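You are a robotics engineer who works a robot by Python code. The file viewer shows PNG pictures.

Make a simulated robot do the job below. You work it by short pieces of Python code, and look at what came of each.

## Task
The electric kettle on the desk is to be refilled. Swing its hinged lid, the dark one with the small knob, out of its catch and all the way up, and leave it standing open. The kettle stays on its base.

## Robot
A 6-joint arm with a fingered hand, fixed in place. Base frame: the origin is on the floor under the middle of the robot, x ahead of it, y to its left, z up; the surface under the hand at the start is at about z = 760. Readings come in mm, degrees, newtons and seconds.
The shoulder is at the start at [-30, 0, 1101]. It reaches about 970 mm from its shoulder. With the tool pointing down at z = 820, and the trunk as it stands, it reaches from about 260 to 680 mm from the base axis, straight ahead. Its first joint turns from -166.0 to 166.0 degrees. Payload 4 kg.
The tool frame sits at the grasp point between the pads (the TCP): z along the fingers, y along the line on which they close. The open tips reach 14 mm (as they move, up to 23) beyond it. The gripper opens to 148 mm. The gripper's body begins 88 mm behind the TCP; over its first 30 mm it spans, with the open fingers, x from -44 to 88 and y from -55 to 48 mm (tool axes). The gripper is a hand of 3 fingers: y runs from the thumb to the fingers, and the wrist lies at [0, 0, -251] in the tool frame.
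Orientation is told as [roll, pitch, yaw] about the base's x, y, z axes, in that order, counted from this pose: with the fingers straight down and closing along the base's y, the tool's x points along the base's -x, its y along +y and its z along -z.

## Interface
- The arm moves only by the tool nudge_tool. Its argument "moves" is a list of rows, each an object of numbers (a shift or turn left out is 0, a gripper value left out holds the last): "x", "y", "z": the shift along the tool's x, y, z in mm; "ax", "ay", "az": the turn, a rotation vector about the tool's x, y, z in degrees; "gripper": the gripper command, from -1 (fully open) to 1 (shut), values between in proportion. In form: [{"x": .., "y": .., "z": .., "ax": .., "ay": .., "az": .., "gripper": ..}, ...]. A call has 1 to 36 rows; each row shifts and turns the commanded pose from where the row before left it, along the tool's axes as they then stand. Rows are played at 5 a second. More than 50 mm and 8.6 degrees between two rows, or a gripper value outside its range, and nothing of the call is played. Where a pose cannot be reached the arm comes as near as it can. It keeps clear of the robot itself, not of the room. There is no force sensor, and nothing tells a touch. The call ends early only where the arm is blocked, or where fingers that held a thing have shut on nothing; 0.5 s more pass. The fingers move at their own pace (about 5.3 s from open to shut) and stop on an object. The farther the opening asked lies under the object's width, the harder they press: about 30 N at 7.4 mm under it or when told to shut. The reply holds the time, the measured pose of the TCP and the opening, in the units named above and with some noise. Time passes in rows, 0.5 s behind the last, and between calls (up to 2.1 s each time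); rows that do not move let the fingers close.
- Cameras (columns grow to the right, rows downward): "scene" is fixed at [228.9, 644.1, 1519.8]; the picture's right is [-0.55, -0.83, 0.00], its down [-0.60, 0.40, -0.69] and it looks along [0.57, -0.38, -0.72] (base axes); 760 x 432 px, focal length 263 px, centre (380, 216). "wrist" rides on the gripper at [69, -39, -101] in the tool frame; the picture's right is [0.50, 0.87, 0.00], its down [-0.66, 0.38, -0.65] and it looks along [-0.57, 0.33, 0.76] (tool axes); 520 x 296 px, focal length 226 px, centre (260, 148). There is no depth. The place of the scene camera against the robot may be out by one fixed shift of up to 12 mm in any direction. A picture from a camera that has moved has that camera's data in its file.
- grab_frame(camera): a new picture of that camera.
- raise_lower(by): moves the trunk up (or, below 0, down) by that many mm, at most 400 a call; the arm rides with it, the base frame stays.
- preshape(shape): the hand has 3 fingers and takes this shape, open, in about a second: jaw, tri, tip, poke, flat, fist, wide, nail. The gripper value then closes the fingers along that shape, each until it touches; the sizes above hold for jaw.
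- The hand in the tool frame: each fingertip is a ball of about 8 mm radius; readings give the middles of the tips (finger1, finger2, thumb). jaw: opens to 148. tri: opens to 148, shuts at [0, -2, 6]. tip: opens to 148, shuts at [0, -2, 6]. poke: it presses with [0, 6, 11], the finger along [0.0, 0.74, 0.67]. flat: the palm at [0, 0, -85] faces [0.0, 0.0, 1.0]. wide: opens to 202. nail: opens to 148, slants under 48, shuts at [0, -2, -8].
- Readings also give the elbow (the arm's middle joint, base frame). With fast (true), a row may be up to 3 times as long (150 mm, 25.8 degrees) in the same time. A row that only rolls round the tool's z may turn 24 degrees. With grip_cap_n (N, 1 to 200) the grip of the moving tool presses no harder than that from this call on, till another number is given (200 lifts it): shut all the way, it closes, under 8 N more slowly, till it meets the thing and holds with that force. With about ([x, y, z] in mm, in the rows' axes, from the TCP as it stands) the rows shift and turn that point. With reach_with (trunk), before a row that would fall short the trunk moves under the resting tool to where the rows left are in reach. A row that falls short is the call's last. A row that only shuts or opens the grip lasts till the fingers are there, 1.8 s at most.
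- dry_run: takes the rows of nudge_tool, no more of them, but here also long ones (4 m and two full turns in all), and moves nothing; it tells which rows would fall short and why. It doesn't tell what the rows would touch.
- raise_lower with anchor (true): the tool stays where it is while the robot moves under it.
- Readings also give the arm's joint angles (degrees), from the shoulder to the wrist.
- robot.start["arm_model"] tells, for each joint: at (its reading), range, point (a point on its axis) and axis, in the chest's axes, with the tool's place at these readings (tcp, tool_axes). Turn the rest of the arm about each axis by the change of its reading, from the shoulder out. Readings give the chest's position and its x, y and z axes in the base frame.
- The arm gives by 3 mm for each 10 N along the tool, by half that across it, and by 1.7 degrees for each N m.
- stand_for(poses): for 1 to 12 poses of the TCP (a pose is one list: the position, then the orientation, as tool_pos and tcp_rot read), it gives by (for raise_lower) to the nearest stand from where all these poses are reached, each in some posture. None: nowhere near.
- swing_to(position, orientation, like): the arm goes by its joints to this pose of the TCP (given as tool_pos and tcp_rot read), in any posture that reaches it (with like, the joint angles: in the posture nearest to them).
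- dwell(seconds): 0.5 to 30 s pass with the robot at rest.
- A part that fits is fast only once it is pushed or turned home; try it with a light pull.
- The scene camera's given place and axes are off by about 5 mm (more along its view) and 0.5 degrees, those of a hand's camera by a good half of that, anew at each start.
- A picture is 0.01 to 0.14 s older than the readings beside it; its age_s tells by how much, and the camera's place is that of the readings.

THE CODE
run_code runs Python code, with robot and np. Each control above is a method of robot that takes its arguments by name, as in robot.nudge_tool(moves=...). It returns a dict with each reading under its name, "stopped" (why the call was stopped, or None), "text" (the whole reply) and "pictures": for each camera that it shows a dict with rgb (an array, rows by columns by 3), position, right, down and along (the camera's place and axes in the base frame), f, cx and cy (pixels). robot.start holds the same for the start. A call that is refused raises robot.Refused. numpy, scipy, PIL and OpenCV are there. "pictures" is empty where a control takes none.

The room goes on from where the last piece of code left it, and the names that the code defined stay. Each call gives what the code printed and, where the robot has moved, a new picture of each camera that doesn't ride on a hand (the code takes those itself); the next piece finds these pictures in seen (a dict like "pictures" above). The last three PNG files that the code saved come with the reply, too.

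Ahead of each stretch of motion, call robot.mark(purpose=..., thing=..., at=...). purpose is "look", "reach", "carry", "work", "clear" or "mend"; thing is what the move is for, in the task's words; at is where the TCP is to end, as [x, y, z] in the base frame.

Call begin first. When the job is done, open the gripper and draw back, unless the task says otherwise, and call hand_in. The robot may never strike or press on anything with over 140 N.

Request:
begin()

```text
The code runs in /workdir/runs/start0.
t: 0.0
tool_pos: [229.5, 355.1, 1246.0]
tcp_rot: [0.0, -0.1, 0.0]
grip_width: 147.9
shape: jaw
fingertips: [[70.9, 40.6, 6.5], [-71.6, 40.7, 6.2], [-0.5, -81.2, 5.6]]
joint angles: [-61.1, 3.7, 0.0, 82.9, -7.7, 89.0, -29.1]
elbow: [56.4, 53.7, 1465.7]
trunk travel left (down, up): [-253.0, 64.0]
chest position: [-59.1, 0.2, 1106.0]
chest axes: [[0.9884, 0.0004, -0.152], [-0.0004, 1.0, 0.0], [0.152, 0.0001, 0.9884]]
at 0 s; pictures: scene
```

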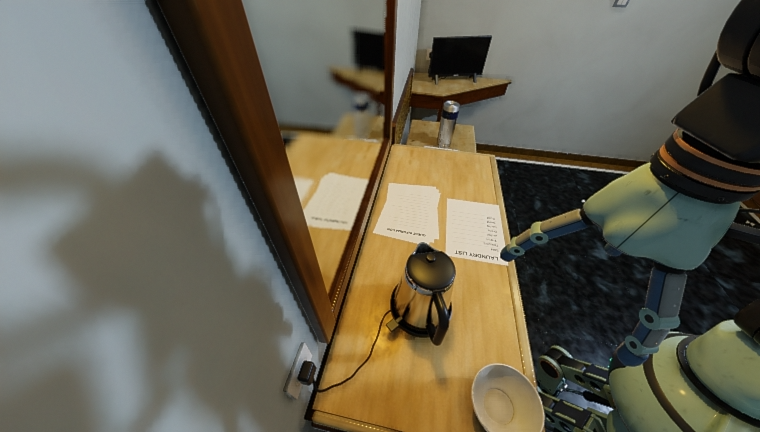

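```python
from PIL import Image
print(robot.start.keys())
print(robot.start['arm_model'])
def save(p,name,crop=None,s=1):
    im=Image.fromarray(np.array(p['rgb']).astype(np.uint8))
    if crop: im=im.crop(crop)
    im=im.resize((int(im.width*s),int(im.height*s)),Image.BICUBIC)
    im.save(name)
sc=robot.grab_frame(camera='scene')['pictures']['scene']
w0=robot.grab_frame(camera='wrist')['pictures']['wrist']
for p in (sc,w0): print({k:v for k,v in p.items() if k!='rgb'})
save(sc,'a.png',(370,225,480,355),8)
save(w0,'b.png',None,2)
```

```text
dict_keys(['stopped', 'text', 't', 'tool_pos', 'tcp_rot', 'grip_width', 'shape', 'fingertips', 'joint angles', 'elbow', 'trunk travel left (down, up)', 'chest position', 'chest axes', 'pictures', 'arm_model'])
{'at': [-61.06, 3.74, 0.0, 82.86, -7.71, 89.03, -29.05], 'range': [[-164.0, 164.0], [-84.0, 118.0], [0.0, 0.0], [2.0, 147.0], [-164.0, 164.0], [-115.0, 115.0], [-172.0, 172.0]], 'point': [[30.0, 0.0, -167.5], [30.0, 0.0, 0.0], [33.5, 6.4, 112.1], [60.2, 54.6, 371.1], [112.5, 149.2, 415.6], [226.0, 354.5, 429.6], [236.8, 354.6, 360.4]], 'axis': [[0.0, 0.0, -1.0], [-0.8752, 0.4838, 0.0], [0.0, 0.0, 0.0], [-0.8752, 0.4838, 0.0], [0.483, 0.8736, 0.0593], [-0.8634, 0.4864, -0.134], [0.1541, 0.0013, -0.9881]], 'slides': [False, False, False, False, False, False, False], 'tcp': [264.6, 354.9, 181.9], 'tool_axes': [[-0.9881, 0.0009, -0.1541], [0.0007, 1.0, 0.0014], [0.1541, 0.0013, -0.9881]]}
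{'position': array([ 228.9,  644.1, 1519.8]), 'right': array([-0.5522, -0.8337,  0.    ]), 'down': array([-0.6039,  0.3999, -0.6895]), 'along': array([ 0.5748, -0.3807, -0.7243]), 'f': 263.1, 'cx': 380.0, 'cy': 216.0, 'age_s': 0.106}
{'position': array([ 161. ,  314.3, 1345.9]), 'right': array([-5.008e-01,  8.656e-01,  7.000e-04]), 'down': array([0.6546, 0.3782, 0.6546]), 'along': array([ 0.5663,  0.3283, -0.756 ]), 'f': 226.3, 'cx': 260.0, 'cy': 148.0, 'age_s': 0.037}
at 0 s; pictures: a.png, b.png
```

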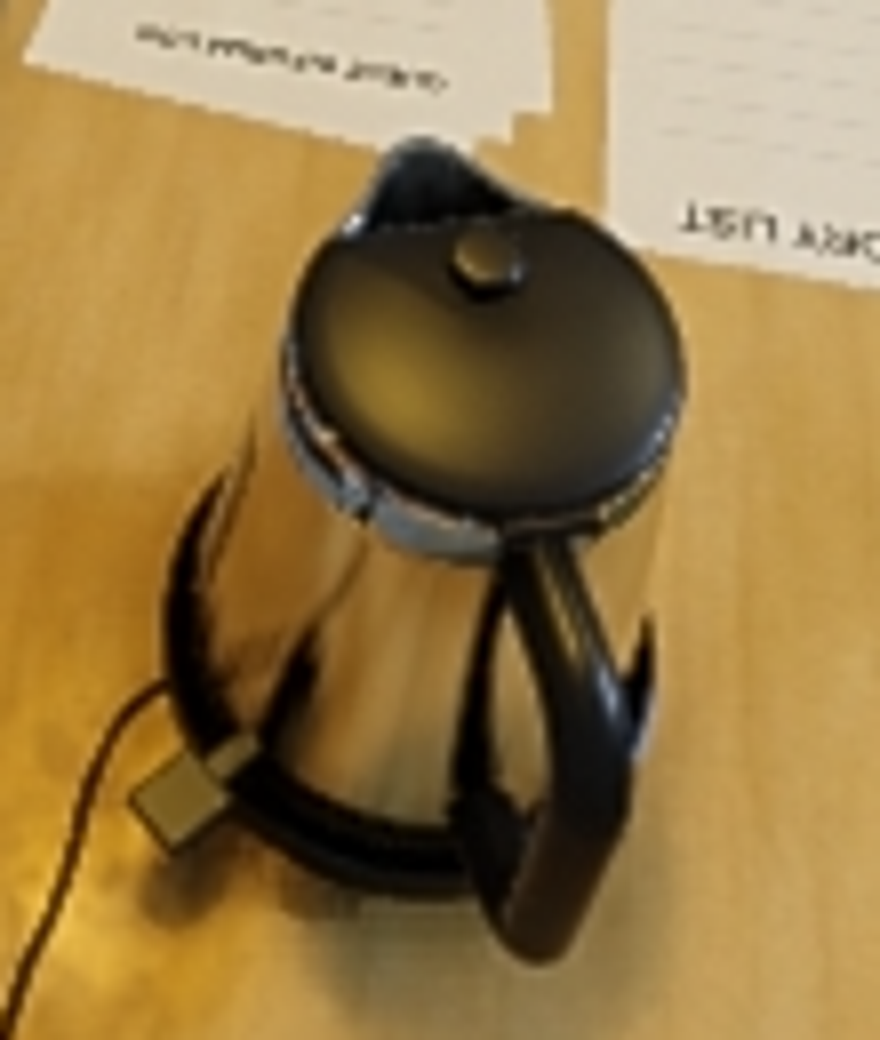

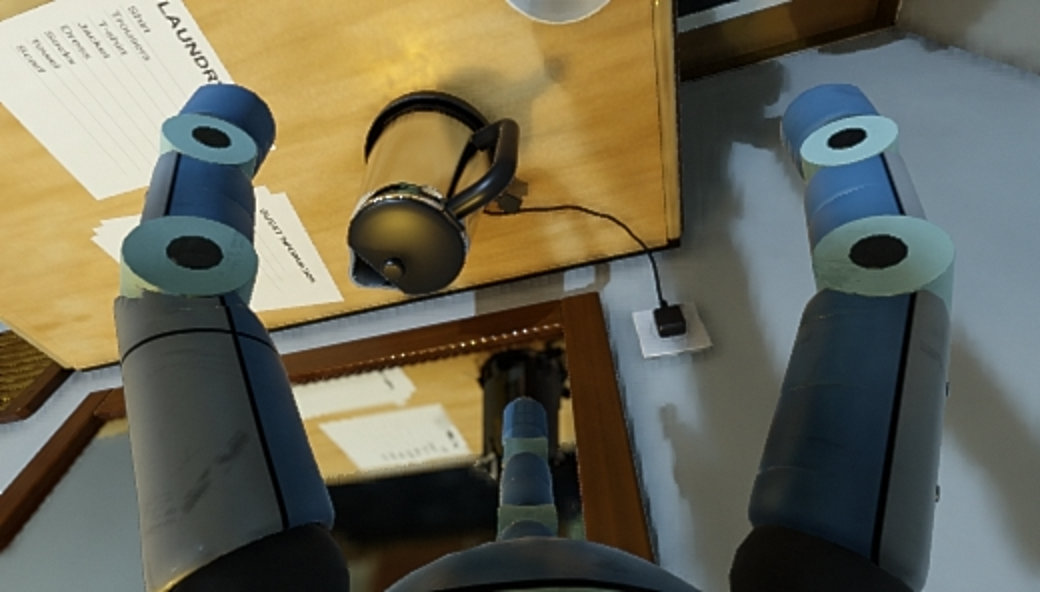

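```python
save(w0,'b.png',(160,35,280,160),8)
def ray(p,u,v):
    d=p['along']+p['right']*(u-p['cx'])/p['f']+p['down']*(v-p['cy'])/p['f']
    return np.array(p['position']),d/np.linalg.norm(d)
def tri(obs):
    A=np.zeros((3,3));b=np.zeros(3);R=[]
    for p,u,v in obs:
        o,d=ray(p,u,v);M=np.eye(3)-np.outer(d,d);A+=M;b+=M@o;R.append((o,M))
    x=np.linalg.solve(A,b)
    return x.round(1),[round(np.linalg.norm(M@(x-o)),1) for o,M in R]
def onz(p,u,v,z):
    o,d=ray(p,u,v);return (o+d*(z-o[2])/d[2]).round(1)
def proj(p,X):
    X=np.array(X,float)-p['position'];z=X@p['along']
    return np.stack([p['cx']+p['f']*(X@p['right'])/z,p['cy']+p['f']*(X@p['down'])/z],-1)
print('knob',tri([(sc,370+485/8,225+257/8),(w0,393/2,270/2)]))
print('spout',tri([(sc,370+420/8,225+140/8),(w0,354/2,284/2)]))
print('plug',tri([(sc,307,372),(w0,670/2,320/2)]))
print('paper corner',tri([(sc,373,233),(w0,343/2,300/2)]))
```

```text
knob (array([464.2, 341.7, 990.3]), [np.float64(2.9), np.float64(2.9)])
spout (array([523.7, 313.8, 965.4]), [np.float64(1.9), np.float64(1.9)])
plug (array([422.7, 691.6, 917.4]), [np.float64(2.9), np.float64(2.9)])
paper corner (array([785.9, 307.6, 738.2]), [np.float64(2.4), np.float64(2.4)])
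at 0 s; pictures: b.png
```

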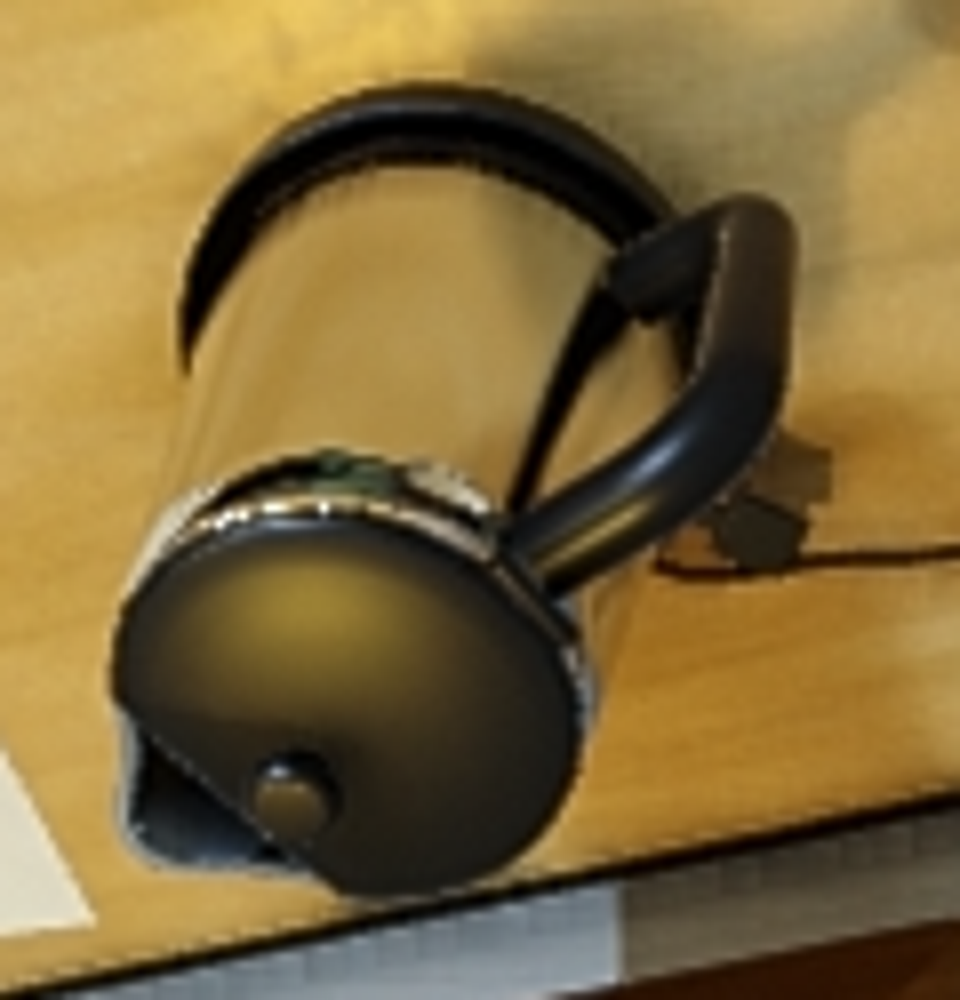

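```python
S=lambda u,v:(sc,370+u/8,225+v/8)
W=lambda u,v:(w0,160+u/8,35+v/8)
print('knob',tri([S(483,257),W(291,802)]))
print('hinge',tri([S(548,530),W(535,572)]))
print('chordL',tri([S(345,235),W(335,890)]))
print('chordR',tri([S(560,210),W(120,705)]))
print('spout',tri([S(420,140),W(135,850)]))
print('switch',tri([S(180,797),W(760,530)]))
print('laundry corner',tri([(sc,447,199),(w0,99/2,199/2)]))
print('desk corner',tri([(sc,311,421),(w0,679/2,240/2)]))
from scipy.optimize import least_squares
ps=[S(*a) for a in [(345,235),(305,285),(293,340),(310,405),(360,465),(430,505),(500,520),(580,510),(640,465),(680,390),(675,310),(640,255),(580,212)]]
pw=[W(*a) for a in [(120,705),(112,660),(130,595),(190,545),(260,518),(340,512),(420,528),(500,580),(555,645),(580,720),(565,795),(520,850),(450,888),(380,898)]]
def res(x,pts):
    return [np.linalg.norm(onz_(p,u,v,x[2])[:2]-x[:2])-x[3] for p,u,v in pts]
def onz_(p,u,v,z):
    o,d=ray(p,u,v);return (o+d*(z-o[2])/d[2])
r=least_squares(res,[450,360,970,60],args=(ps+pw,));print(r.x,np.round(r.fun,1))
z=r.x[2]
for a in [S(548,530),W(535,572),S(345,235),W(335,890),S(560,210),W(120,705),S(500,535),S(600,525),W(495,535),W(578,635)]: print(onz(*a,z))
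```

```text
knob (array([464.9, 341.8, 990. ]), [np.float64(2.7), np.float64(2.7)])
hinge (array([395. , 371.5, 958.7]), [np.float64(4.1), np.float64(4.1)])
chordL (array([501.9, 363.6, 973.9]), [np.float64(3.1), np.float64(3.1)])
chordR (array([475.9, 295.7, 966.9]), [np.float64(2.2), np.float64(2.2)])
spout (array([524.5, 312.8, 963.1]), [np.float64(2.4), np.float64(2.4)])
switch (array([443.9, 459.3, 783.1]), [np.float64(3.6), np.float64(3.6)])
laundry corner (array([774.8, -70.2, 731.8]), [np.float64(2.7), np.float64(2.7)])
desk corner (array([382.9, 735.9, 743.7]), [np.float64(0.8), np.float64(0.8)])
[450.40967903 347.35742229 967.62109852  58.98813649] [-0.2  0.7  1.2  0.7 -0.6 -1.7 -2.3 -2.6 -4.5 -2.5  1.4  3.2  3.3 -3.7
 -1.9 -0.3 -0.6  0.5  2.   3.5  2.5  2.2  1.7  0.3 -0.8 -0.6 -0.8]
[396.3 373.4 967.6]
[385.3 371.4 967.6]
[508.2 358.  967.6]
[503.8 365.5 967.6]
[477.7 294.4 967.6]
[472.7 296.8 967.6]
[402.6 385.9 967.6]
[389.2 360.  967.6]
[381.  359.1 967.6]
[396.1 387.9 967.6]
at 0 s; pictures: none, as the robot has not moved
```

```python
from scipy.spatial.transform import Rotation as Rot, Slerp
R0=np.diag([-1.,1,-1])
def Rof(rpy): return Rot.from_euler('xyz',rpy,degrees=True).as_matrix()@R0
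def rpyof(R): return Rot.from_matrix(R@R0.T).as_euler('xyz',degrees=True)
def pose(r): return np.array(r['tool_pos'],float),Rof(r['tcp_rot'])
def rows_for(start,poses,grips=None):
    p,R=start;rows=[]
    for i,(q,Q) in enumerate(poses):
        d=R.T@(q-p);a=Rot.from_matrix(R.T@Q).as_rotvec(degrees=True)
        row=dict(x=d[0],y=d[1],z=d[2],ax=a[0],ay=a[1],az=a[2])
        row={k:float(round(v,3)) for k,v in row.items()}
        if grips is not None and grips[i] is not None: row['gripper']=float(grips[i])
        rows.append(row);p,R=q,Q
    return rows
def arc(P,H,h,angs):
    out=[]
    for a in angs:
        M=Rot.from_rotvec(-h*np.radians(a)).as_matrix()
        out.append((H+M@(P[0]-H),M@P[1]))
    return out
ang=np.radians(-23);u=np.array([np.cos(ang),np.sin(ang),0]);h=np.array([-u[1],u[0],0])
H=np.array([392,372,965.])
cur=pose(robot.start)
for yaw in (67,-53,7):
    Rg=Rof([0,0,yaw]);G=(np.array([465,342,992.]),Rg)
    ps_=[(np.array([465,342,1080.]),Rg),G]+arc(G,H,h,range(10,121,10))
    d=robot.dry_run(moves=rows_for(cur,ps_))
    print(yaw,d['text'])
# handle shape
for a in [S(600,720),S(590,820),S(540,960)]:
    o,dd=ray(*a);t=((H-o)@h)/(dd@h);X=o+t*dd;print(((X-H)@u).round(),X[2].round())
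for a in [W(680,460),W(745,380),W(755,215)]:
    o,dd=ray(*a);t=((H-o)@h)/(dd@h);X=o+t*dd;print(((X-H)@u).round(),X[2].round())
```

```text
67 would fall short: row 14 (row 14: joint 5 at its end (1 is at the shoulder); short by 17.0 mm and 12.0 degrees; no clear posture reaches the last pose from here; it does with the tool turned by [6.0, 14.0, 0.0] degrees about the base axes; with reach_with the robot looks for a place from which the rows are in reach)
fingertips at the last pose, as now bent (base frame): [[330.0, 322.0, 987.0], [386.0, 453.0, 987.0], [301.0, 411.0, 1093.0]]
-53 would fall short: row 14 (row 14: joint 5 at its end (1 is at the shoulder); short by 17.0 mm and 12.0 degrees; no clear posture reaches the last pose from here; it does with the tool turned by [7.0, 13.0, -3.0] degrees about the base axes; with reach_with the robot looks for a place from which the rows are in reach)
fingertips at the last pose, as now bent (base frame): [[386.0, 453.0, 987.0], [302.0, 412.0, 1094.0], [331.0, 322.0, 987.0]]
7 would fall short: row 14 (row 14: joint 5 at its end (1 is at the shoulder); short by 17.0 mm and 12.0 degrees; no clear posture reaches the last pose from here; it does with the tool turned by [4.0, 14.0, 3.0] degrees about the base axes; with reach_with the robot looks for a place from which the rows are in reach)
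fingertips at the last pose, as now bent (base frame): [[377.0, 379.0, 952.0], [348.0, 468.0, 1058.0], [292.0, 337.0, 1058.0]]
-43.0 944.0
-55.0 904.0
-61.0 801.0
-47.0 954.0
-66.0 936.0
-67.0 829.0
at 0 s; pictures: scene
```

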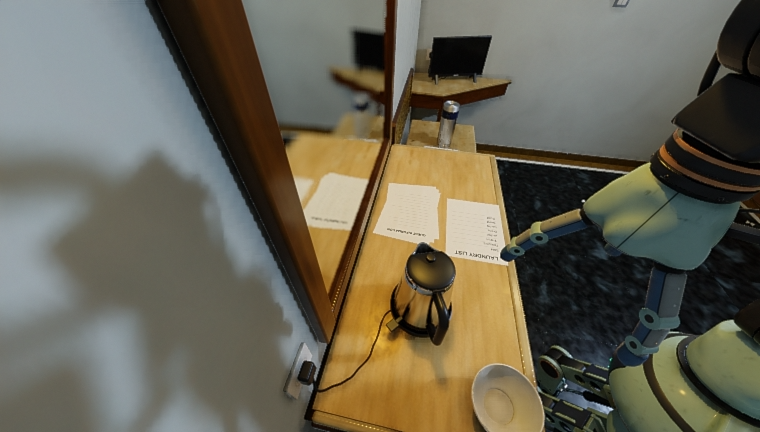

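```python
AM=robot.start['arm_model']
def fk(q,cp,cA):
    p=np.array(AM['tcp']);R=np.array(AM['tool_axes']).T
    for i in reversed(range(7)):
        ax=np.array(AM['axis'][i])
        if not ax.any(): continue
        M=Rot.from_rotvec(ax/np.linalg.norm(ax)*np.radians(q[i]-AM['at'][i])).as_matrix()
        o=np.array(AM['point'][i]);p=o+M@(p-o);R=M@R
    C=np.array(cA).T
    return np.array(cp)+C@p,C@R
def ik(P,q0,cp,cA):
    def f(q):
        p,R=fk(q,cp,cA);return np.r_[p-P[0],300*Rot.from_matrix(R@P[1].T).as_rotvec(),q[2]]
    r=least_squares(f,q0);return r.x,np.linalg.norm(r.fun)
cp,cA=np.array(robot.start['chest position']),robot.start['chest axes']
print(fk(robot.start['joint angles'],cp,cA))
Rg=Rof([0,0,67]);G=(np.array([465,342,992.]),Rg)
ps_=[(np.array([465,342,1080.]),Rg),G]+arc(G,H,h,range(10,121,10))
for dz in (0,-100,-200):
    q=np.array(robot.start['joint angles']);print(dz)
    for P in ps_:
        q,e=ik(P,q,cp+[0,0,dz],cA);print(q.round(0),round(e,1))
print(robot.stand_for(poses=[list(map(float,np.r_[P[0],rpyof(P[1])])) for P in ps_[:2]+ps_[3::2]])['text'])
print(onz(sc,505,400,800))
```

```text
(array([ 229.60085564,  355.29669732, 1245.67074369]), array([[-1.00006094, -0.00105619,  0.00222137],
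       [-0.00106999,  0.99999896,  0.00191292],
       [-0.00222461,  0.00192402, -1.00005996]]))
0
[ -37.   30.    0.   67.   -5.   76. -119.] 0.0
[ -36.   34.    0.   75.   -6.   64. -119.] 0.0
[ -41.   30.    0.   81.  -17.   59. -108.] 0.0
[-45.  27.  -0.  87. -30.  56. -96.] 0.0
[-50.  25.  -0.  92. -44.  56. -82.] 0.0
[-55.  25.  -0.  96. -57.  59. -69.] 0.0
[-60.  27.  -0.  99. -68.  65. -57.] 0.0
[-64.  30.   0. 102. -76.  72. -48.] 0.0
[-67.  34.  -0. 103. -83.  81. -40.] 0.0
[-69.  39.  -0. 103. -88.  89. -35.] 0.0
[-70.  45.   0. 102. -91.  99. -30.] 0.0
[-70.  51.   0. 100. -95. 108. -26.] 0.0
[-70.  58.   0.  97. -99. 117. -24.] 0.0
[ -68.   65.   -0.   93. -103.  126.  -23.] 0.0
-100
[ -38.   30.    0.   50.   -5.   93. -120.] 0.0
[ -37.   30.   -0.   65.   -5.   78. -119.] 0.0
[ -42.   25.    0.   72.  -16.   72. -112.] 0.0
[ -47.   22.    0.   78.  -27.   69. -102.] 0.0
[-52.  20.  -0.  83. -39.  67. -92.] 0.0
[-57.  19.   0.  88. -51.  68. -81.] 0.0
[-61.  20.   0.  93. -62.  72. -70.] 0.0
[-65.  22.   0.  96. -72.  77. -61.] 0.0
[-68.  25.  -0.  99. -80.  84. -53.] 0.0
[-71.  29.   0. 101. -86.  91. -46.] 0.0
[-72.  34.  -0. 102. -92.  99. -41.] 0.0
[-72.  39.  -0. 103. -97. 108. -37.] 0.0
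[ -71.   45.   -0.  102. -101.  116.  -33.] 0.0
[ -70.   51.   -0.  100. -106.  125.  -31.] 0.0
-200
[ -39.   41.   -0.   12.   -6.  118. -122.] 12.1
[ -38.   31.    0.   47.   -5.   95. -120.] 0.0
[ -43.   26.    0.   55.  -15.   89. -115.] 0.0
[ -48.   22.   -0.   62.  -25.   84. -109.] 0.0
[ -53.   19.   -0.   69.  -36.   81. -101.] 0.0
[-58.  17.   0.  75. -48.  79. -92.] 0.0
[-63.  16.  -0.  81. -59.  80. -83.] 0.0
[-67.  17.   0.  86. -69.  83. -74.] 0.0
[-70.  19.  -0.  91. -78.  88. -67.] 0.0
[-72.  21.  -0.  95. -86.  94. -60.] 0.0
[-73.  25.   0.  98. -93. 100. -54.] 0.0
[-74.  29.   0. 101. -99. 107. -49.] 0.0
[ -73.   34.   -0.  102. -105.  115.  -45.] 0.0
[ -71.   39.    0.  103. -111.  123.  -42.] 0.0
by: None
[163.3 347.5 800. ]
at 0 s; pictures: scene
```

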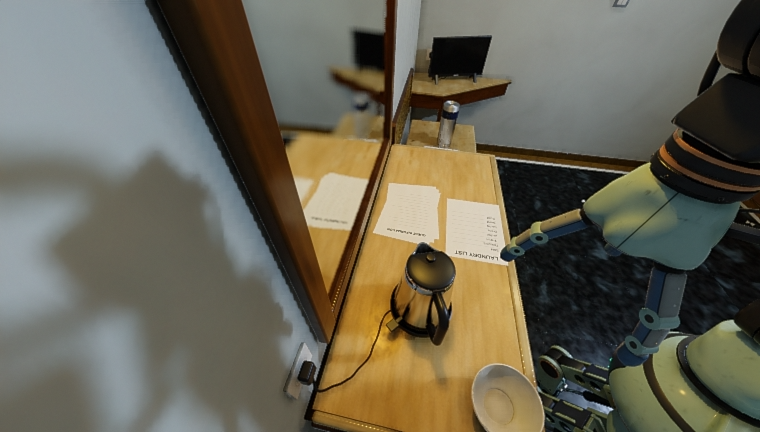

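```python
def line(A,B,n,ease=True):
    sl=Slerp([0,1],Rot.from_matrix([A[1],B[1]]));out=[]
    for i in range(1,n+1):
        t=i/n
        if ease: t=t*t*(3-2*t)
        out.append((A[0]+(B[0]-A[0])*t,sl(t).as_matrix()))
    return out
g=lambda w:1-2*w/148
T=(np.array([463,342,1065.]),Rg)
robot.mark(purpose='reach',thing='knob of the kettle lid',at=[463,342,1065])
n=14
r=robot.nudge_tool(moves=rows_for(cur,line(cur,T,n),[g(148-(148-64)*(i+1)/n) for i in range(n)]))
print(r['text']);cmd=T
w1=robot.grab_frame(camera='wrist')['pictures']['wrist']
save(w1,'b.png',None,2)
```

```text
t: 3.3
tool_pos: [462.9, 343.0, 1065.8]
tcp_rot: [0.0, 0.2, 66.9]
grip_width: 64.0
shape: jaw
fingertips: [[35.3, 19.4, 5.0], [-35.3, 19.9, 5.9], [0.8, -38.1, 5.6]]
joint angles: [-37.1, 30.6, 0.0, 68.1, -5.6, 74.5, -118.8]
elbow: [191.2, 136.8, 1372.8]
joints allow a turn about the tool's z of: [290.0, -50.0]
trunk travel left (down, up): [-253.0, 64.0]
chest position: [-59.1, 0.1, 1106.0]
chest axes: [[0.9884, 0.0, -0.152], [0.0, 1.0, 0.0001], [0.152, -0.0001, 0.9884]]
at 3 s; pictures: scene, b.png
```

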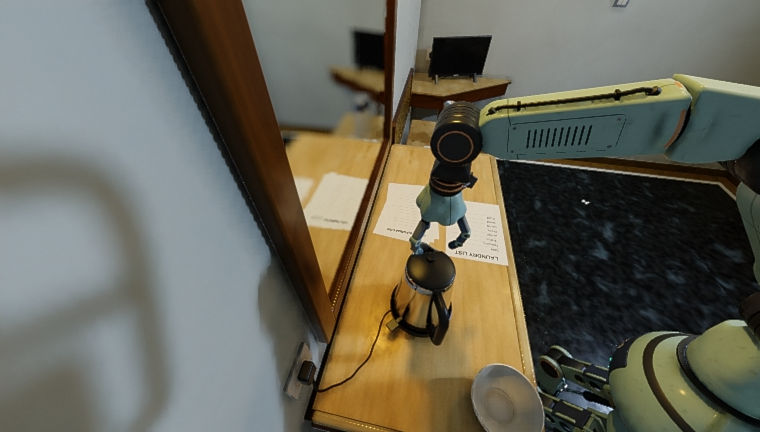

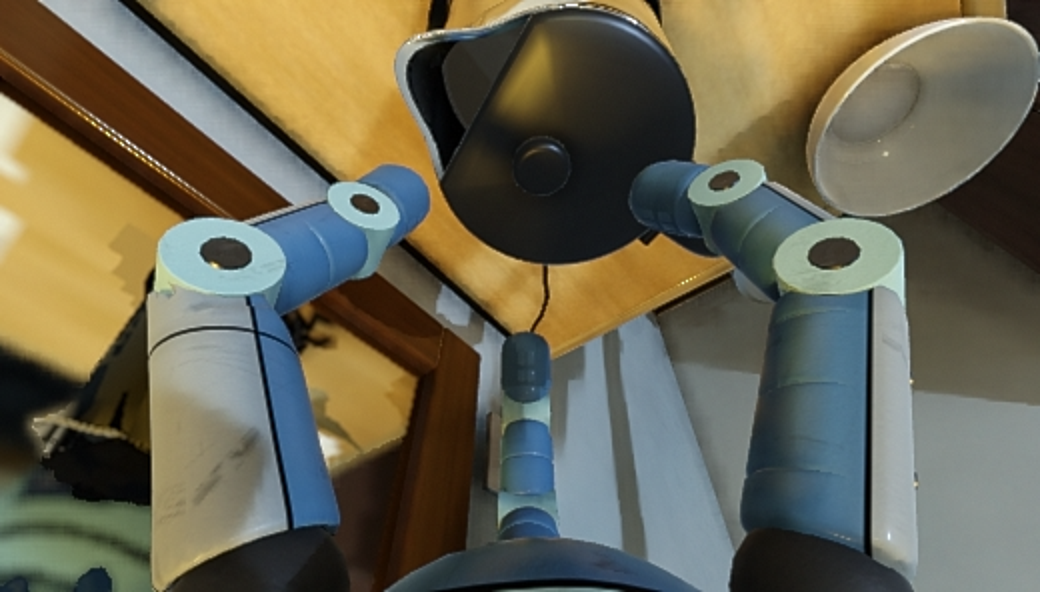

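```python
def avg(cam,n=6):
    ps=[robot.grab_frame(camera=cam)['pictures'][cam] for _ in range(n)]
    p=dict(ps[0])
    for k in ('rgb','position','right','down','along'): p[k]=np.mean([np.array(q[k],float) for q in ps],0)
    return p
def gam(p,gm=0.55):
    q=dict(p);q['rgb']=255*(np.array(p['rgb'],float)/255)**gm;return q
w1=avg('wrist');s1=avg('scene')
print({k:v for k,v in w1.items() if k!='rgb'})
save(gam(w1),'a.png',(190,0,360,140),7)
save(gam(w1),'b.png',(245,58,297,110),16)
save(gam(s1,0.7),'c.png',(390,200,480,310),10)
```

```text
{'position': array([ 472.7,  264.8, 1167.5]), 'right': array([-9.924e-01, -1.230e-01,  6.000e-04]), 'down': array([-0.0929,  0.7525,  0.652 ]), 'along': array([-0.0807,  0.647 , -0.7582]), 'f': 226.3, 'cx': 260.0, 'cy': 148.0, 'age_s': 0.042}
at 3 s; pictures: a.png, b.png, c.png
```

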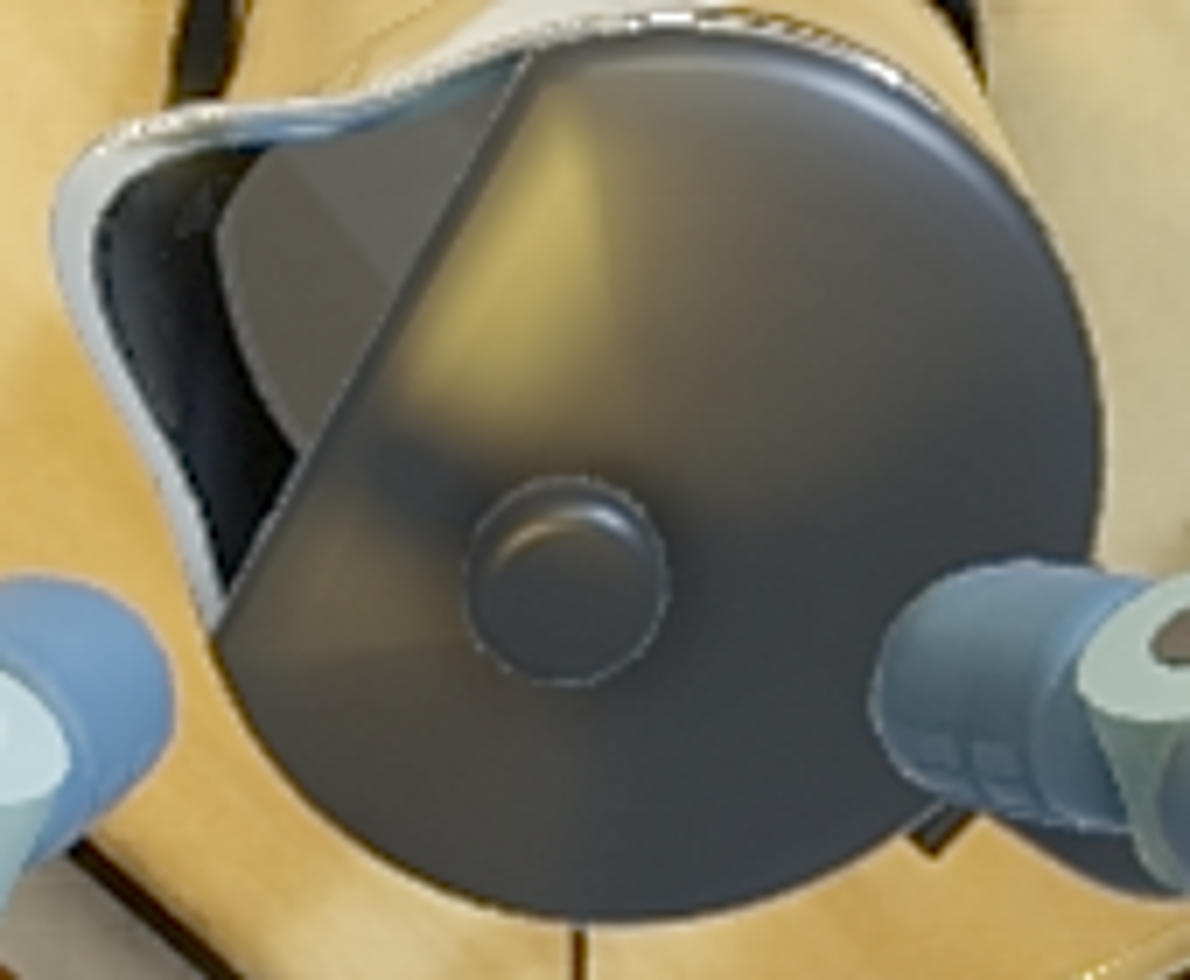

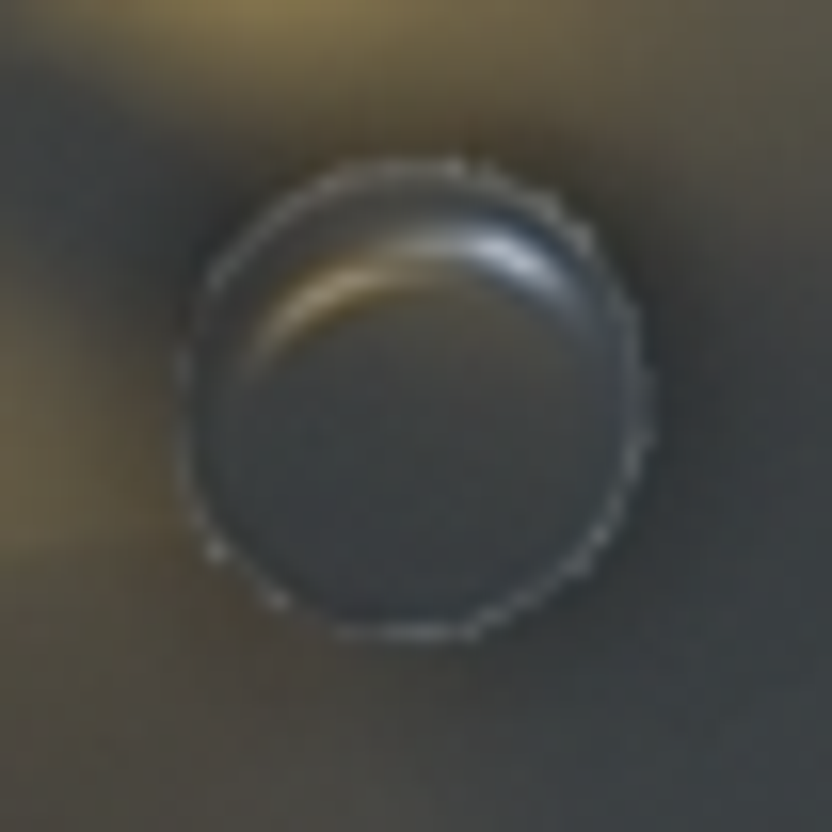

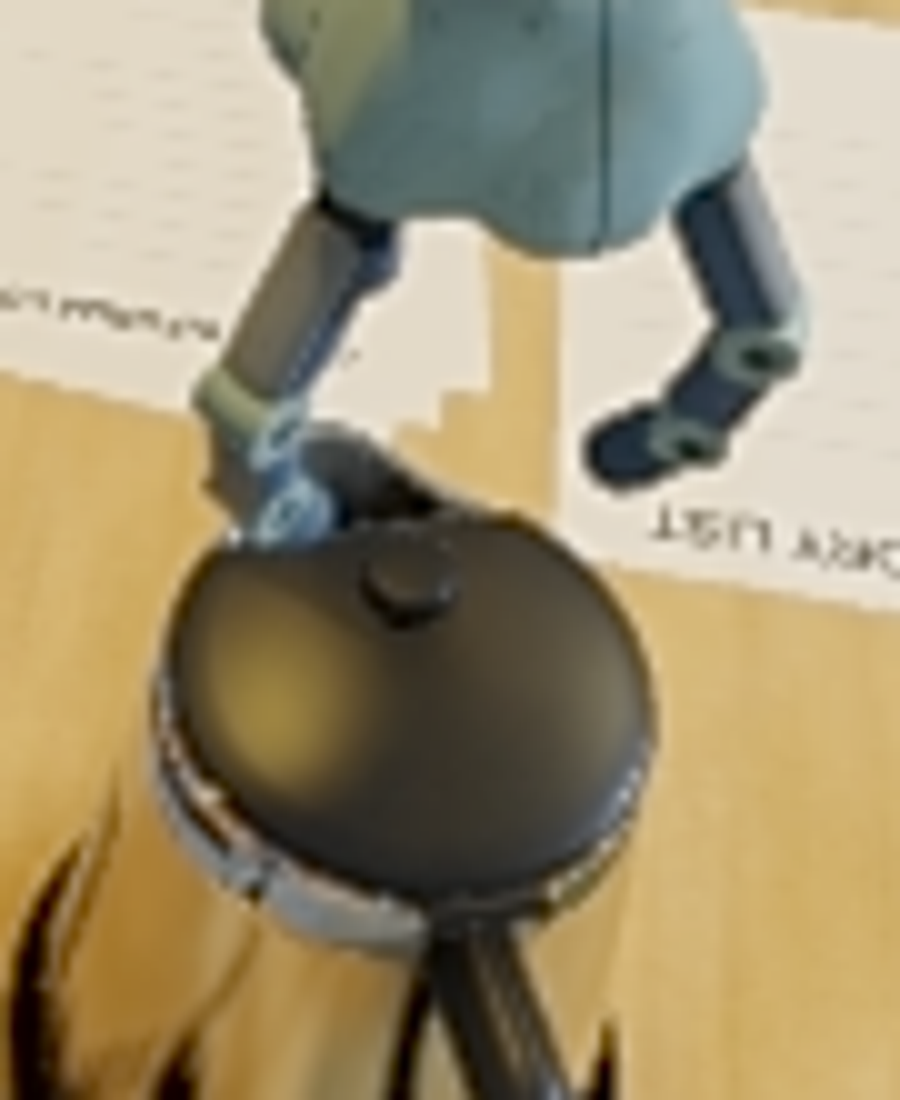

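```python
P1=pose(r)
tips=np.array([[34.8,20,5.6],[-34.8,20,5.6],[0,-39,5.6]])
tb=P1[0]+tips@P1[1].T
print(proj(w1,tb),(proj(w1,tb)-[190,0])*7,(proj(s1,tb)-[390,200])*10)
V=lambda a,b:(w1,190+a/7,b/7)
K=lambda a,b:(w1,245+a/16,58+b/16)
P0=pose(robot.start)
toolR={id(w0):P0[1],id(w1):P1[1]}
def corr(p,c):
    q={k:p[k] for k in ('f','cx','cy')}
    if id(p) in toolR:
        R=toolR[id(p)];dp=R@c[0:3];M=Rot.from_rotvec(R@np.radians(c[3:6])).as_matrix()
    else: dp=c[6:9];M=Rot.from_rotvec(np.radians(c[9:12])).as_matrix()
    q['position']=p['position']+dp
    for k in ('right','down','along'): q[k]=M@p[k]
    return q
pv=[V(*a) for a in [(600,35),(700,28),(800,45),(900,88),(1000,175),(1060,270),(1095,370),(1102,450),(1093,540),(880,838),(800,880),(700,912),(600,921),(500,905),(400,865),(320,805),(260,730),(220,655)]]
kv=[K(*a) for a in [(410,163),(540,200),(620,300),(645,400),(600,540),(510,612),(410,633),(280,598),(215,548),(183,420),(215,280),(300,197)]]
kw=[W(*a) for a in [(254,795),(265,768),(295,757),(322,770),(334,798),(322,828),(293,840),(265,826)]]
ks=[S(*a) for a in [(452,258),(462,235),(487,227),(512,238),(522,262),(512,286),(488,296),(462,284)]]
th=np.linspace(0,2*np.pi,90,endpoint=False)
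import cv2
def sil(p,X,uv):
    hull=cv2.convexHull((proj(p,X)*100).astype(np.float32))
    return cv2.pointPolygonTest(hull,(float(uv[0]*100),float(uv[1]*100)),True)/100
def circ(c,z,r): return np.c_[c[0]+r*np.cos(th),c[1]+r*np.sin(th),np.full(len(th),z)]
lidpts=ps+pw+pv;knobpts=kv+kw+ks
chord=[(1,[S(345,235),W(335,890),V(215,645)]),(-1,[S(560,210),W(120,705),V(530,52)])]
tipobs=[(w1,tb[2],(199.6,98.1)),(w1,tb[0],(330,100.7)),(w1,tb[1],(262.5,178)),(s1,tb[0],(390+61.8,200+45.5))]
def model(x):
    c=x[12:14];uu=np.array([np.cos(np.radians(x[16])),np.sin(np.radians(x[16]))]);hh=np.array([-uu[1],uu[0]])
    kc=c+uu*x[18];kz,kr,kt=x[19],x[20],x[21]
    e=2.5
    KX=np.vstack([circ(kc,kz-e+e*np.sin(a),kr-e+e*np.cos(a)) for a in (0,.4,.8,1.2)]+[circ(kc,kz-kt+e-e*np.sin(a),kr-e+e*np.cos(a)) for a in (0,.4,.8,1.2)])
    return c,uu,hh,kc,KX
def resid(x):
    c,uu,hh,kc,KX=model(x);out=list(x[:12]/np.array([2]*3+[.25]*3+[5]*3+[.4]*3))
    cams={}
    def C(p):
        if id(p) not in cams: cams[id(p)]=corr(p,x)
        return cams[id(p)]
    L=circ(c,x[14],x[15])
    for p,a,b in lidpts: out.append(sil(C(p),L,(a,b))/.7)
    for p,a,b in knobpts: out.append(sil(C(p),KX,(a,b))/.5)
    for s,obs in chord:
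        X=np.r_[c+uu*x[17]+s*hh*np.sqrt(x[15]**2-x[17]**2),x[14]]
        for p,a,b in obs: out+=list((proj(C(p),X)-[a,b])/1.0)
    for p,X,uv in tipobs: out+=list((proj(C(p),X)-uv)/1.5)
    out.append((x[21]-8)/3)
    return np.array(out)
x0=np.r_[np.zeros(12),450,348,968,59,-23,43,16,991,11,8]
def jac(x):
    return np.array([(resid(x+e)-resid(x-e))/.1 for e in np.eye(len(x))*.05]).T
fit=least_squares(resid,x0,jac=jac);xf=fit.x
print(xf.round(2));print(np.sqrt(np.diag(np.linalg.inv(fit.jac.T@fit.jac))).round(2));print(fit.fun.round(1))
c,uu,hh,kc,KX=model(xf);print(kc)
cc=lambda o:(corr(o[0],xf),o[1],o[2])
for nm,obs in [('hinge+h',[S(500,535),W(575,640),V(922,845)]),('hinge-h',[S(600,525),W(497,533)]),('spout',[S(420,140),W(130,852),V(75,165)])]:
    X,e=tri([cc(o) for o in obs]);print(nm,X,e,(X[:2]-c)@uu,(X[:2]-c)@hh)
```

```text
[[325.90927277 100.04501196]
 [259.79659551 176.66163439]
 [196.47727753 100.70948864]] [[ 951.36490939  700.3150837 ]
 [ 488.57616855 1236.63144076]
 [  45.34094269  704.9664205 ]] [[633.53189708 457.58354454]
 [325.38392878 505.33344778]
 [396.30161853 278.41846795]]
[-1.5100e+00 -1.5500e+00  4.4000e-01 -8.0000e-02  3.0000e-02 -2.0000e-01
 -2.5800e+00 -3.0000e+00 -2.3000e+00  4.0000e-02  2.3000e-01 -8.0000e-02
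  4.4427e+02  3.4804e+02  9.7328e+02  5.7470e+01 -2.4340e+01  4.2180e+01
  1.2860e+01  9.9995e+02  1.1450e+01  7.0400e+00]
[0.79 0.67 1.05 0.18 0.14 0.18 3.38 3.38 3.75 0.3  0.31 0.36 0.54 0.56
 1.32 0.33 0.57 0.45 0.3  1.32 0.22 1.15]
[-0.8 -0.8  0.2 -0.3  0.1 -0.8 -0.5 -0.6 -0.5  0.1  0.6 -0.2  1.1  0.1
 -0.7 -1.1 -0.9 -0.7 -0.6 -0.5  1.   0.5 -0.9 -1.2 -0.7  0.6 -0.3 -0.9
  0.2  0.1 -0.4 -1.  -0.1  0.1  0.1  0.4  0.4 -0.4 -0.7 -0.1 -0.5 -0.3
 -0.1  0.6  1.1  0.4  0.4  0.1  0.3  0.3 -0.3 -0.8 -0.5 -0.5 -0.1  0.5
  0.4 -1.1 -0.9 -0.1 -0.5 -0.6 -0.5 -0.2 -0.2 -1.1  0.4 -0.1 -0.5  2.2
  1.2 -0.1  0.6  2.2  1.8  0.2  0.8  1.   0.5  0.1  0.3  1.1  1.2  0.4
  0.7 -2.1  1.   0.7  0.1 -0.6 -1.2  1.1  0.1 -0.7 -1.3 -0.4  0.1 -0.2
  1.3 -0.3 -0.7 -0.4 -1.  -0.5 -1.1 -0.3]
[455.98369963 342.73924808]
hinge+h [395.1 386.7 972.8] [np.float64(0.3), np.float64(0.3), np.float64(0.1)] -60.73144969976337 14.964266429123567
hinge-h [382.6 358.9 966.6] [np.float64(0.9), np.float64(0.9)] -60.664343939049616 -15.516637376650953
spout [515.9 313.3 969.9] [np.float64(0.9), np.float64(1.0), np.float64(1.2)] 79.58221268673967 -2.1318193125433056
at 3 s; pictures: none, as the robot has not moved
```

```python
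Rg=Rof([0,0,65.3])
T=(np.array([456,342.5,1022.]),Rg)
robot.mark(purpose='reach',thing='knob of the kettle lid',at=[456,342.5,1022])
n=6
r=robot.nudge_tool(moves=rows_for(cmd,line(cmd,T,n),[g(64-(64-44)*(i+1)/n) for i in range(n)]))
print(r['text']);cmd=T;P2=pose(r)
w2=avg('wrist');s2=avg('scene')
save(gam(w2),'a.png',(170,10,380,190),6)
save(gam(s2,0.7),'c.png',(390,200,480,310),10)
```

```text
t: 5.0
tool_pos: [456.4, 342.0, 1021.1]
tcp_rot: [-0.1, 0.3, 65.4]
grip_width: 42.2
shape: jaw
fingertips: [[23.9, 14.1, 5.9], [-23.6, 13.7, 5.3], [0.3, -29.0, 5.6]]
joint angles: [-37.0, 31.2, 0.0, 74.6, -5.8, 67.4, -116.5]
elbow: [192.3, 137.1, 1371.2]
joints allow a turn about the tool's z of: [290.0, -50.0]
trunk travel left (down, up): [-253.0, 64.0]
chest position: [-59.1, 0.1, 1106.0]
chest axes: [[0.9884, 0.0, -0.152], [0.0, 1.0, 0.0001], [0.152, -0.0001, 0.9884]]
at 5 s; pictures: scene, a.png, c.png
```

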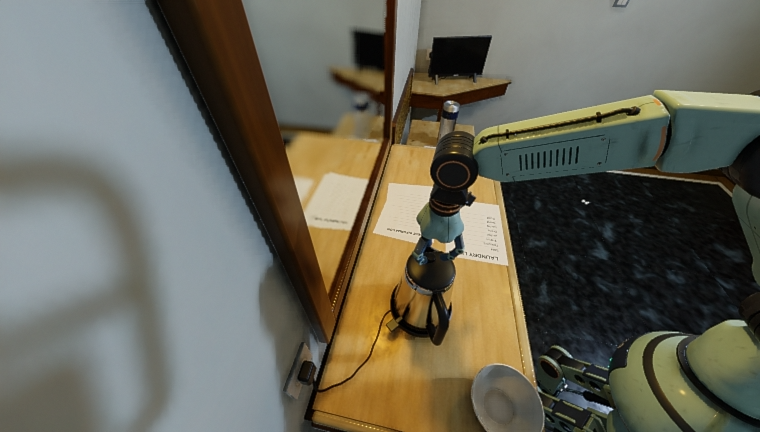

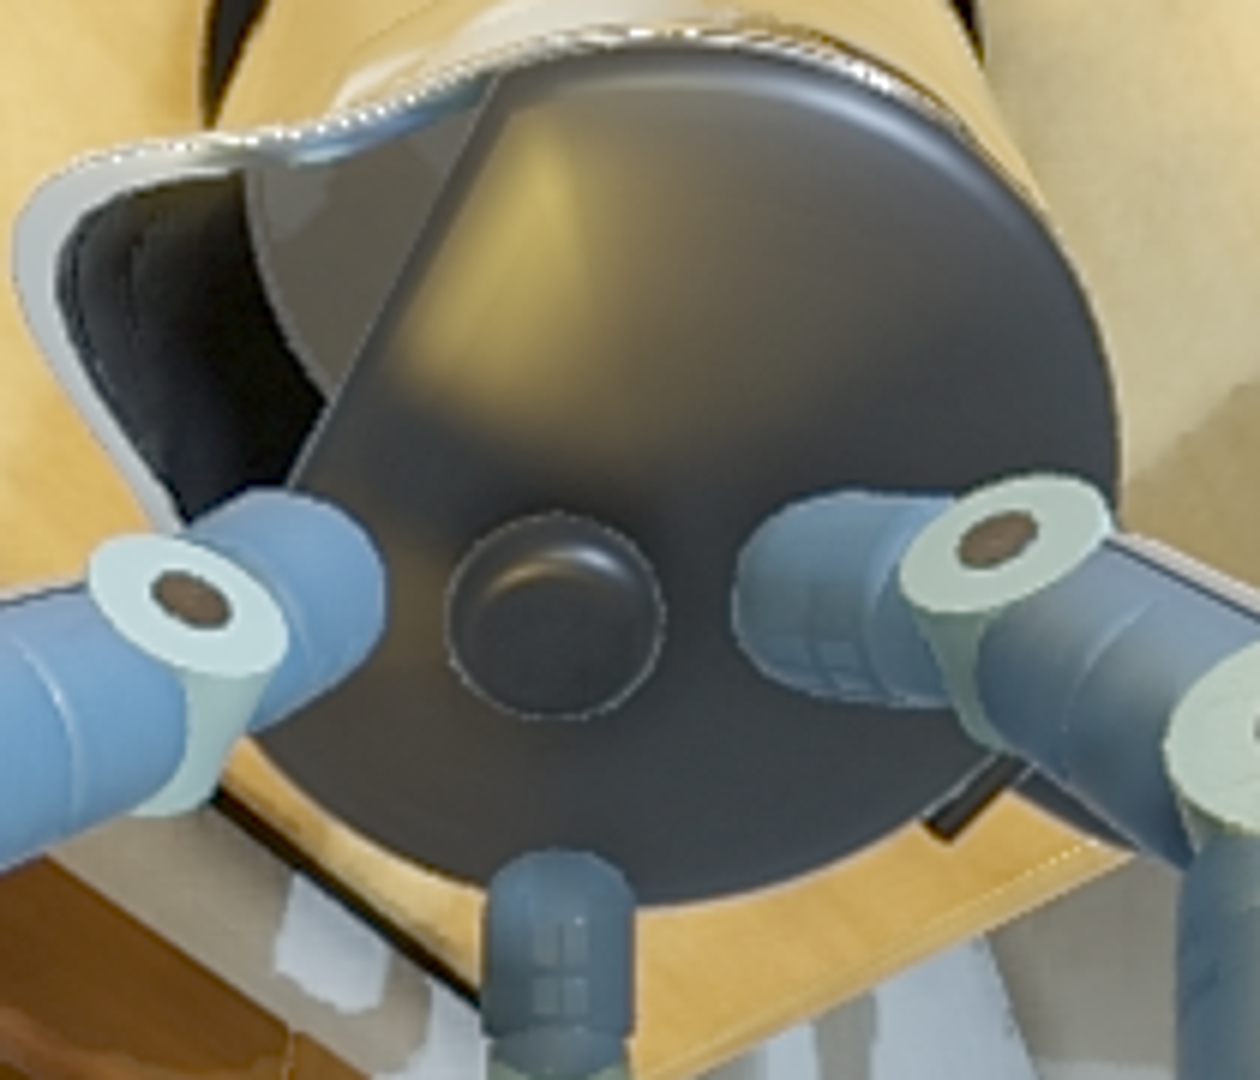

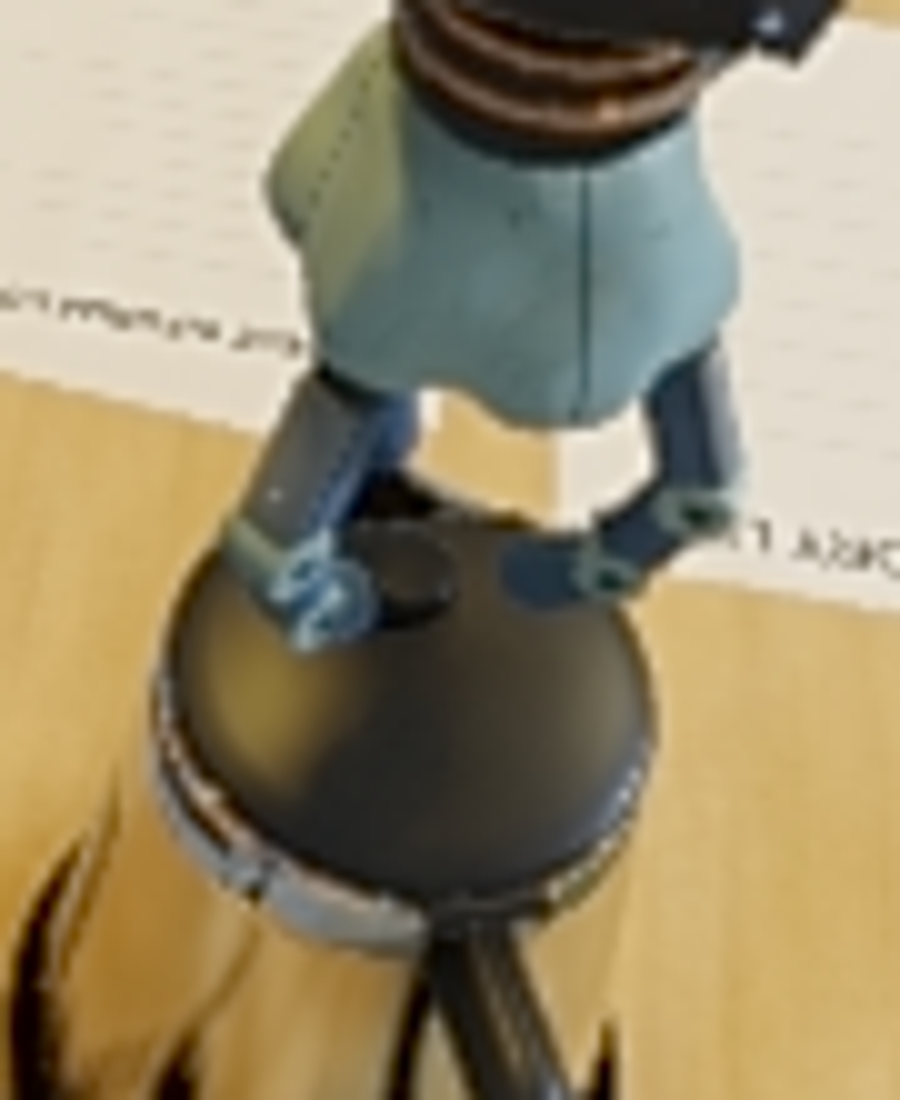

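```python
U=lambda a,b:(w2,170+a/6,10+b/6)
toolR[id(w2)]=P2[1]
pu=[U(*a) for a in [(580,52),(680,42),(780,52),(880,90),(980,170),(1060,270),(1105,380),(1120,470),(900,833),(820,873),(730,900),(660,907),(460,880),(380,845),(300,790),(255,742)]]
ku=[U(*a) for a in [(555,512),(620,535),(655,580),(664,620),(645,675),(605,708),(555,719),(495,705),(457,665),(446,615),(462,565),(505,525)]]
lidpts=ps+pw+pv+pu;knobpts=kv+ku+kw
chord[1][1].append(U(497,77))
fit=least_squares(resid,xf,jac=jac);xf=fit.x
np.set_printoptions(suppress=True)
print(xf.round(2));print(np.sqrt(np.diag(np.linalg.inv(fit.jac.T@fit.jac))).round(2));print(fit.fun.round(1))
c,uu,hh,kc,KX=model(xf);print(kc)
for nm,obs in [('hinge+h',[S(500,535),W(575,640),V(922,845),U(935,832)]),('hinge+h w',[W(575,640),V(922,845),U(935,832)]),('knobtop',[S(486,255),W(291,802),K(410,450),U(555,635)])]:
    X,e=tri([cc(o) for o in obs]);print(nm,X,e,(X[:2]-c)@uu,(X[:2]-c)@hh)
for z in (968,971,974):
    for o in (U(935,832),U(1015,765),U(497,77),U(290,480),V(530,52),V(215,645)):
        X=onz(*cc(o),z);print(z,X,((X[:2]-c)@uu).round(1),((X[:2]-c)@hh).round(1))
tips=np.array([[24.5,14.2,5.6],[-24.5,14.2,5.6],[0,-29,5.6]])
print((proj(corr(w2,xf),P2[0]+tips@P2[1].T)-[170,10])*6)
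```

```text
[ -2.64  -1.23   0.21   0.02   0.49  -0.35  -3.95  -0.96   0.32   0.12
   0.33  -0.06 443.54 348.5  970.63  58.3  -24.15  42.56  12.66 996.94
  11.76   7.79]
[0.75 0.64 1.   0.13 0.09 0.16 3.36 3.38 3.83 0.3  0.31 0.36 0.47 0.53
 1.05 0.25 0.49 0.39 0.26 1.04 0.15 0.77]
[-1.3 -0.6  0.1  0.1  2.  -1.4 -0.8 -0.2  0.1  0.3  0.8 -0.2  1.2  0.2
 -0.6 -0.9 -0.6 -0.4 -0.2 -0.   1.4  0.8 -0.7 -1.  -0.6  1.4  0.3 -0.4
  0.5  0.3 -0.3 -0.9  0.   0.3  0.4  0.9  1.1  0.5  0.2  0.3  0.   0.2
  0.2  0.9  1.3  0.6  0.6  0.3  0.8  0.8  0.2 -0.2  0.1  0.   0.4  0.9
  0.7 -0.7 -1.6 -2.2 -1.5  1.3  1.3  0.3 -1.5 -1.8 -1.6 -1.4 -0.6  0.2
  0.1 -0.3 -0.1  0.7  1.1  1.5  0.7 -0.  -0.4 -0.4 -0.8 -1.8 -0.1  0.2
  0.7 -1.7 -0.8 -0.8 -1.3 -0.3 -0.1  0.3  0.   0.3 -0.3  0.1 -0.8  2.4
  1.6  0.4  1.2  2.7  2.3  0.6  1.2 -2.3  1.2  0.7  0.8 -0.7 -0.7  1.3
  0.1 -1.2 -1.1 -0.1 -0.3 -0.8  0.1 -0.5  1.  -0.4 -0.8 -0.6 -0.6 -0.4
 -1.5 -0.1]
[455.09422113 343.32153662]
hinge+h [393.8 387.3 970.3] [np.float64(0.4), np.float64(0.4), np.float64(0.0), np.float64(0.3)] -61.25787385862965 15.057510483366297
hinge+h w [393.7 387.1 970.6] [np.float64(0.2), np.float64(0.2), np.float64(0.2)] -61.26731214633123 14.83410296620257
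knobtop [455.3 343.3 996.2] [np.float64(1.3), np.float64(1.4), np.float64(1.1), np.float64(0.4)] 12.86000762587402 0.06452398136917187
968 [392.3 389.4 968. ] -63.5 16.4
968 [384.5 375.9 968. ] -65.1 0.9
968 [465.6 295.2 968. ] 41.9 -39.6
968 [487.4 341.6 968. ] 42.8 11.6
968 [465.9 295.3 968. ] 42.2 -39.4
968 [498.4 369.4 968. ] 41.5 41.5
971 [393.7 387.  971. ] -61.2 14.7
971 [386.  373.8 971. ] -62.9 -0.5
971 [465.6 294.6 971. ] 42.2 -40.2
971 [486.9 340.1 971. ] 43.0 10.1
971 [466.  294.9 971. ] 42.4 -39.7
971 [498.  367.9 971. ] 41.8 40.0
974 [395.1 384.5 974. ] -58.9 13.0
974 [387.6 371.6 974. ] -60.5 -1.8
974 [465.6 294.  974. ] 42.4 -40.7
974 [486.5 338.6 974. ] 43.3 8.5
974 [466.1 294.4 974. ] 42.7 -40.1
974 [497.6 366.3 974. ] 42.1 38.4
[[815.35368811 605.98793825]
 [542.7747868  936.74122186]
 [267.67710103 601.10010138]]
at 5 s; pictures: none, as the robot has not moved
```

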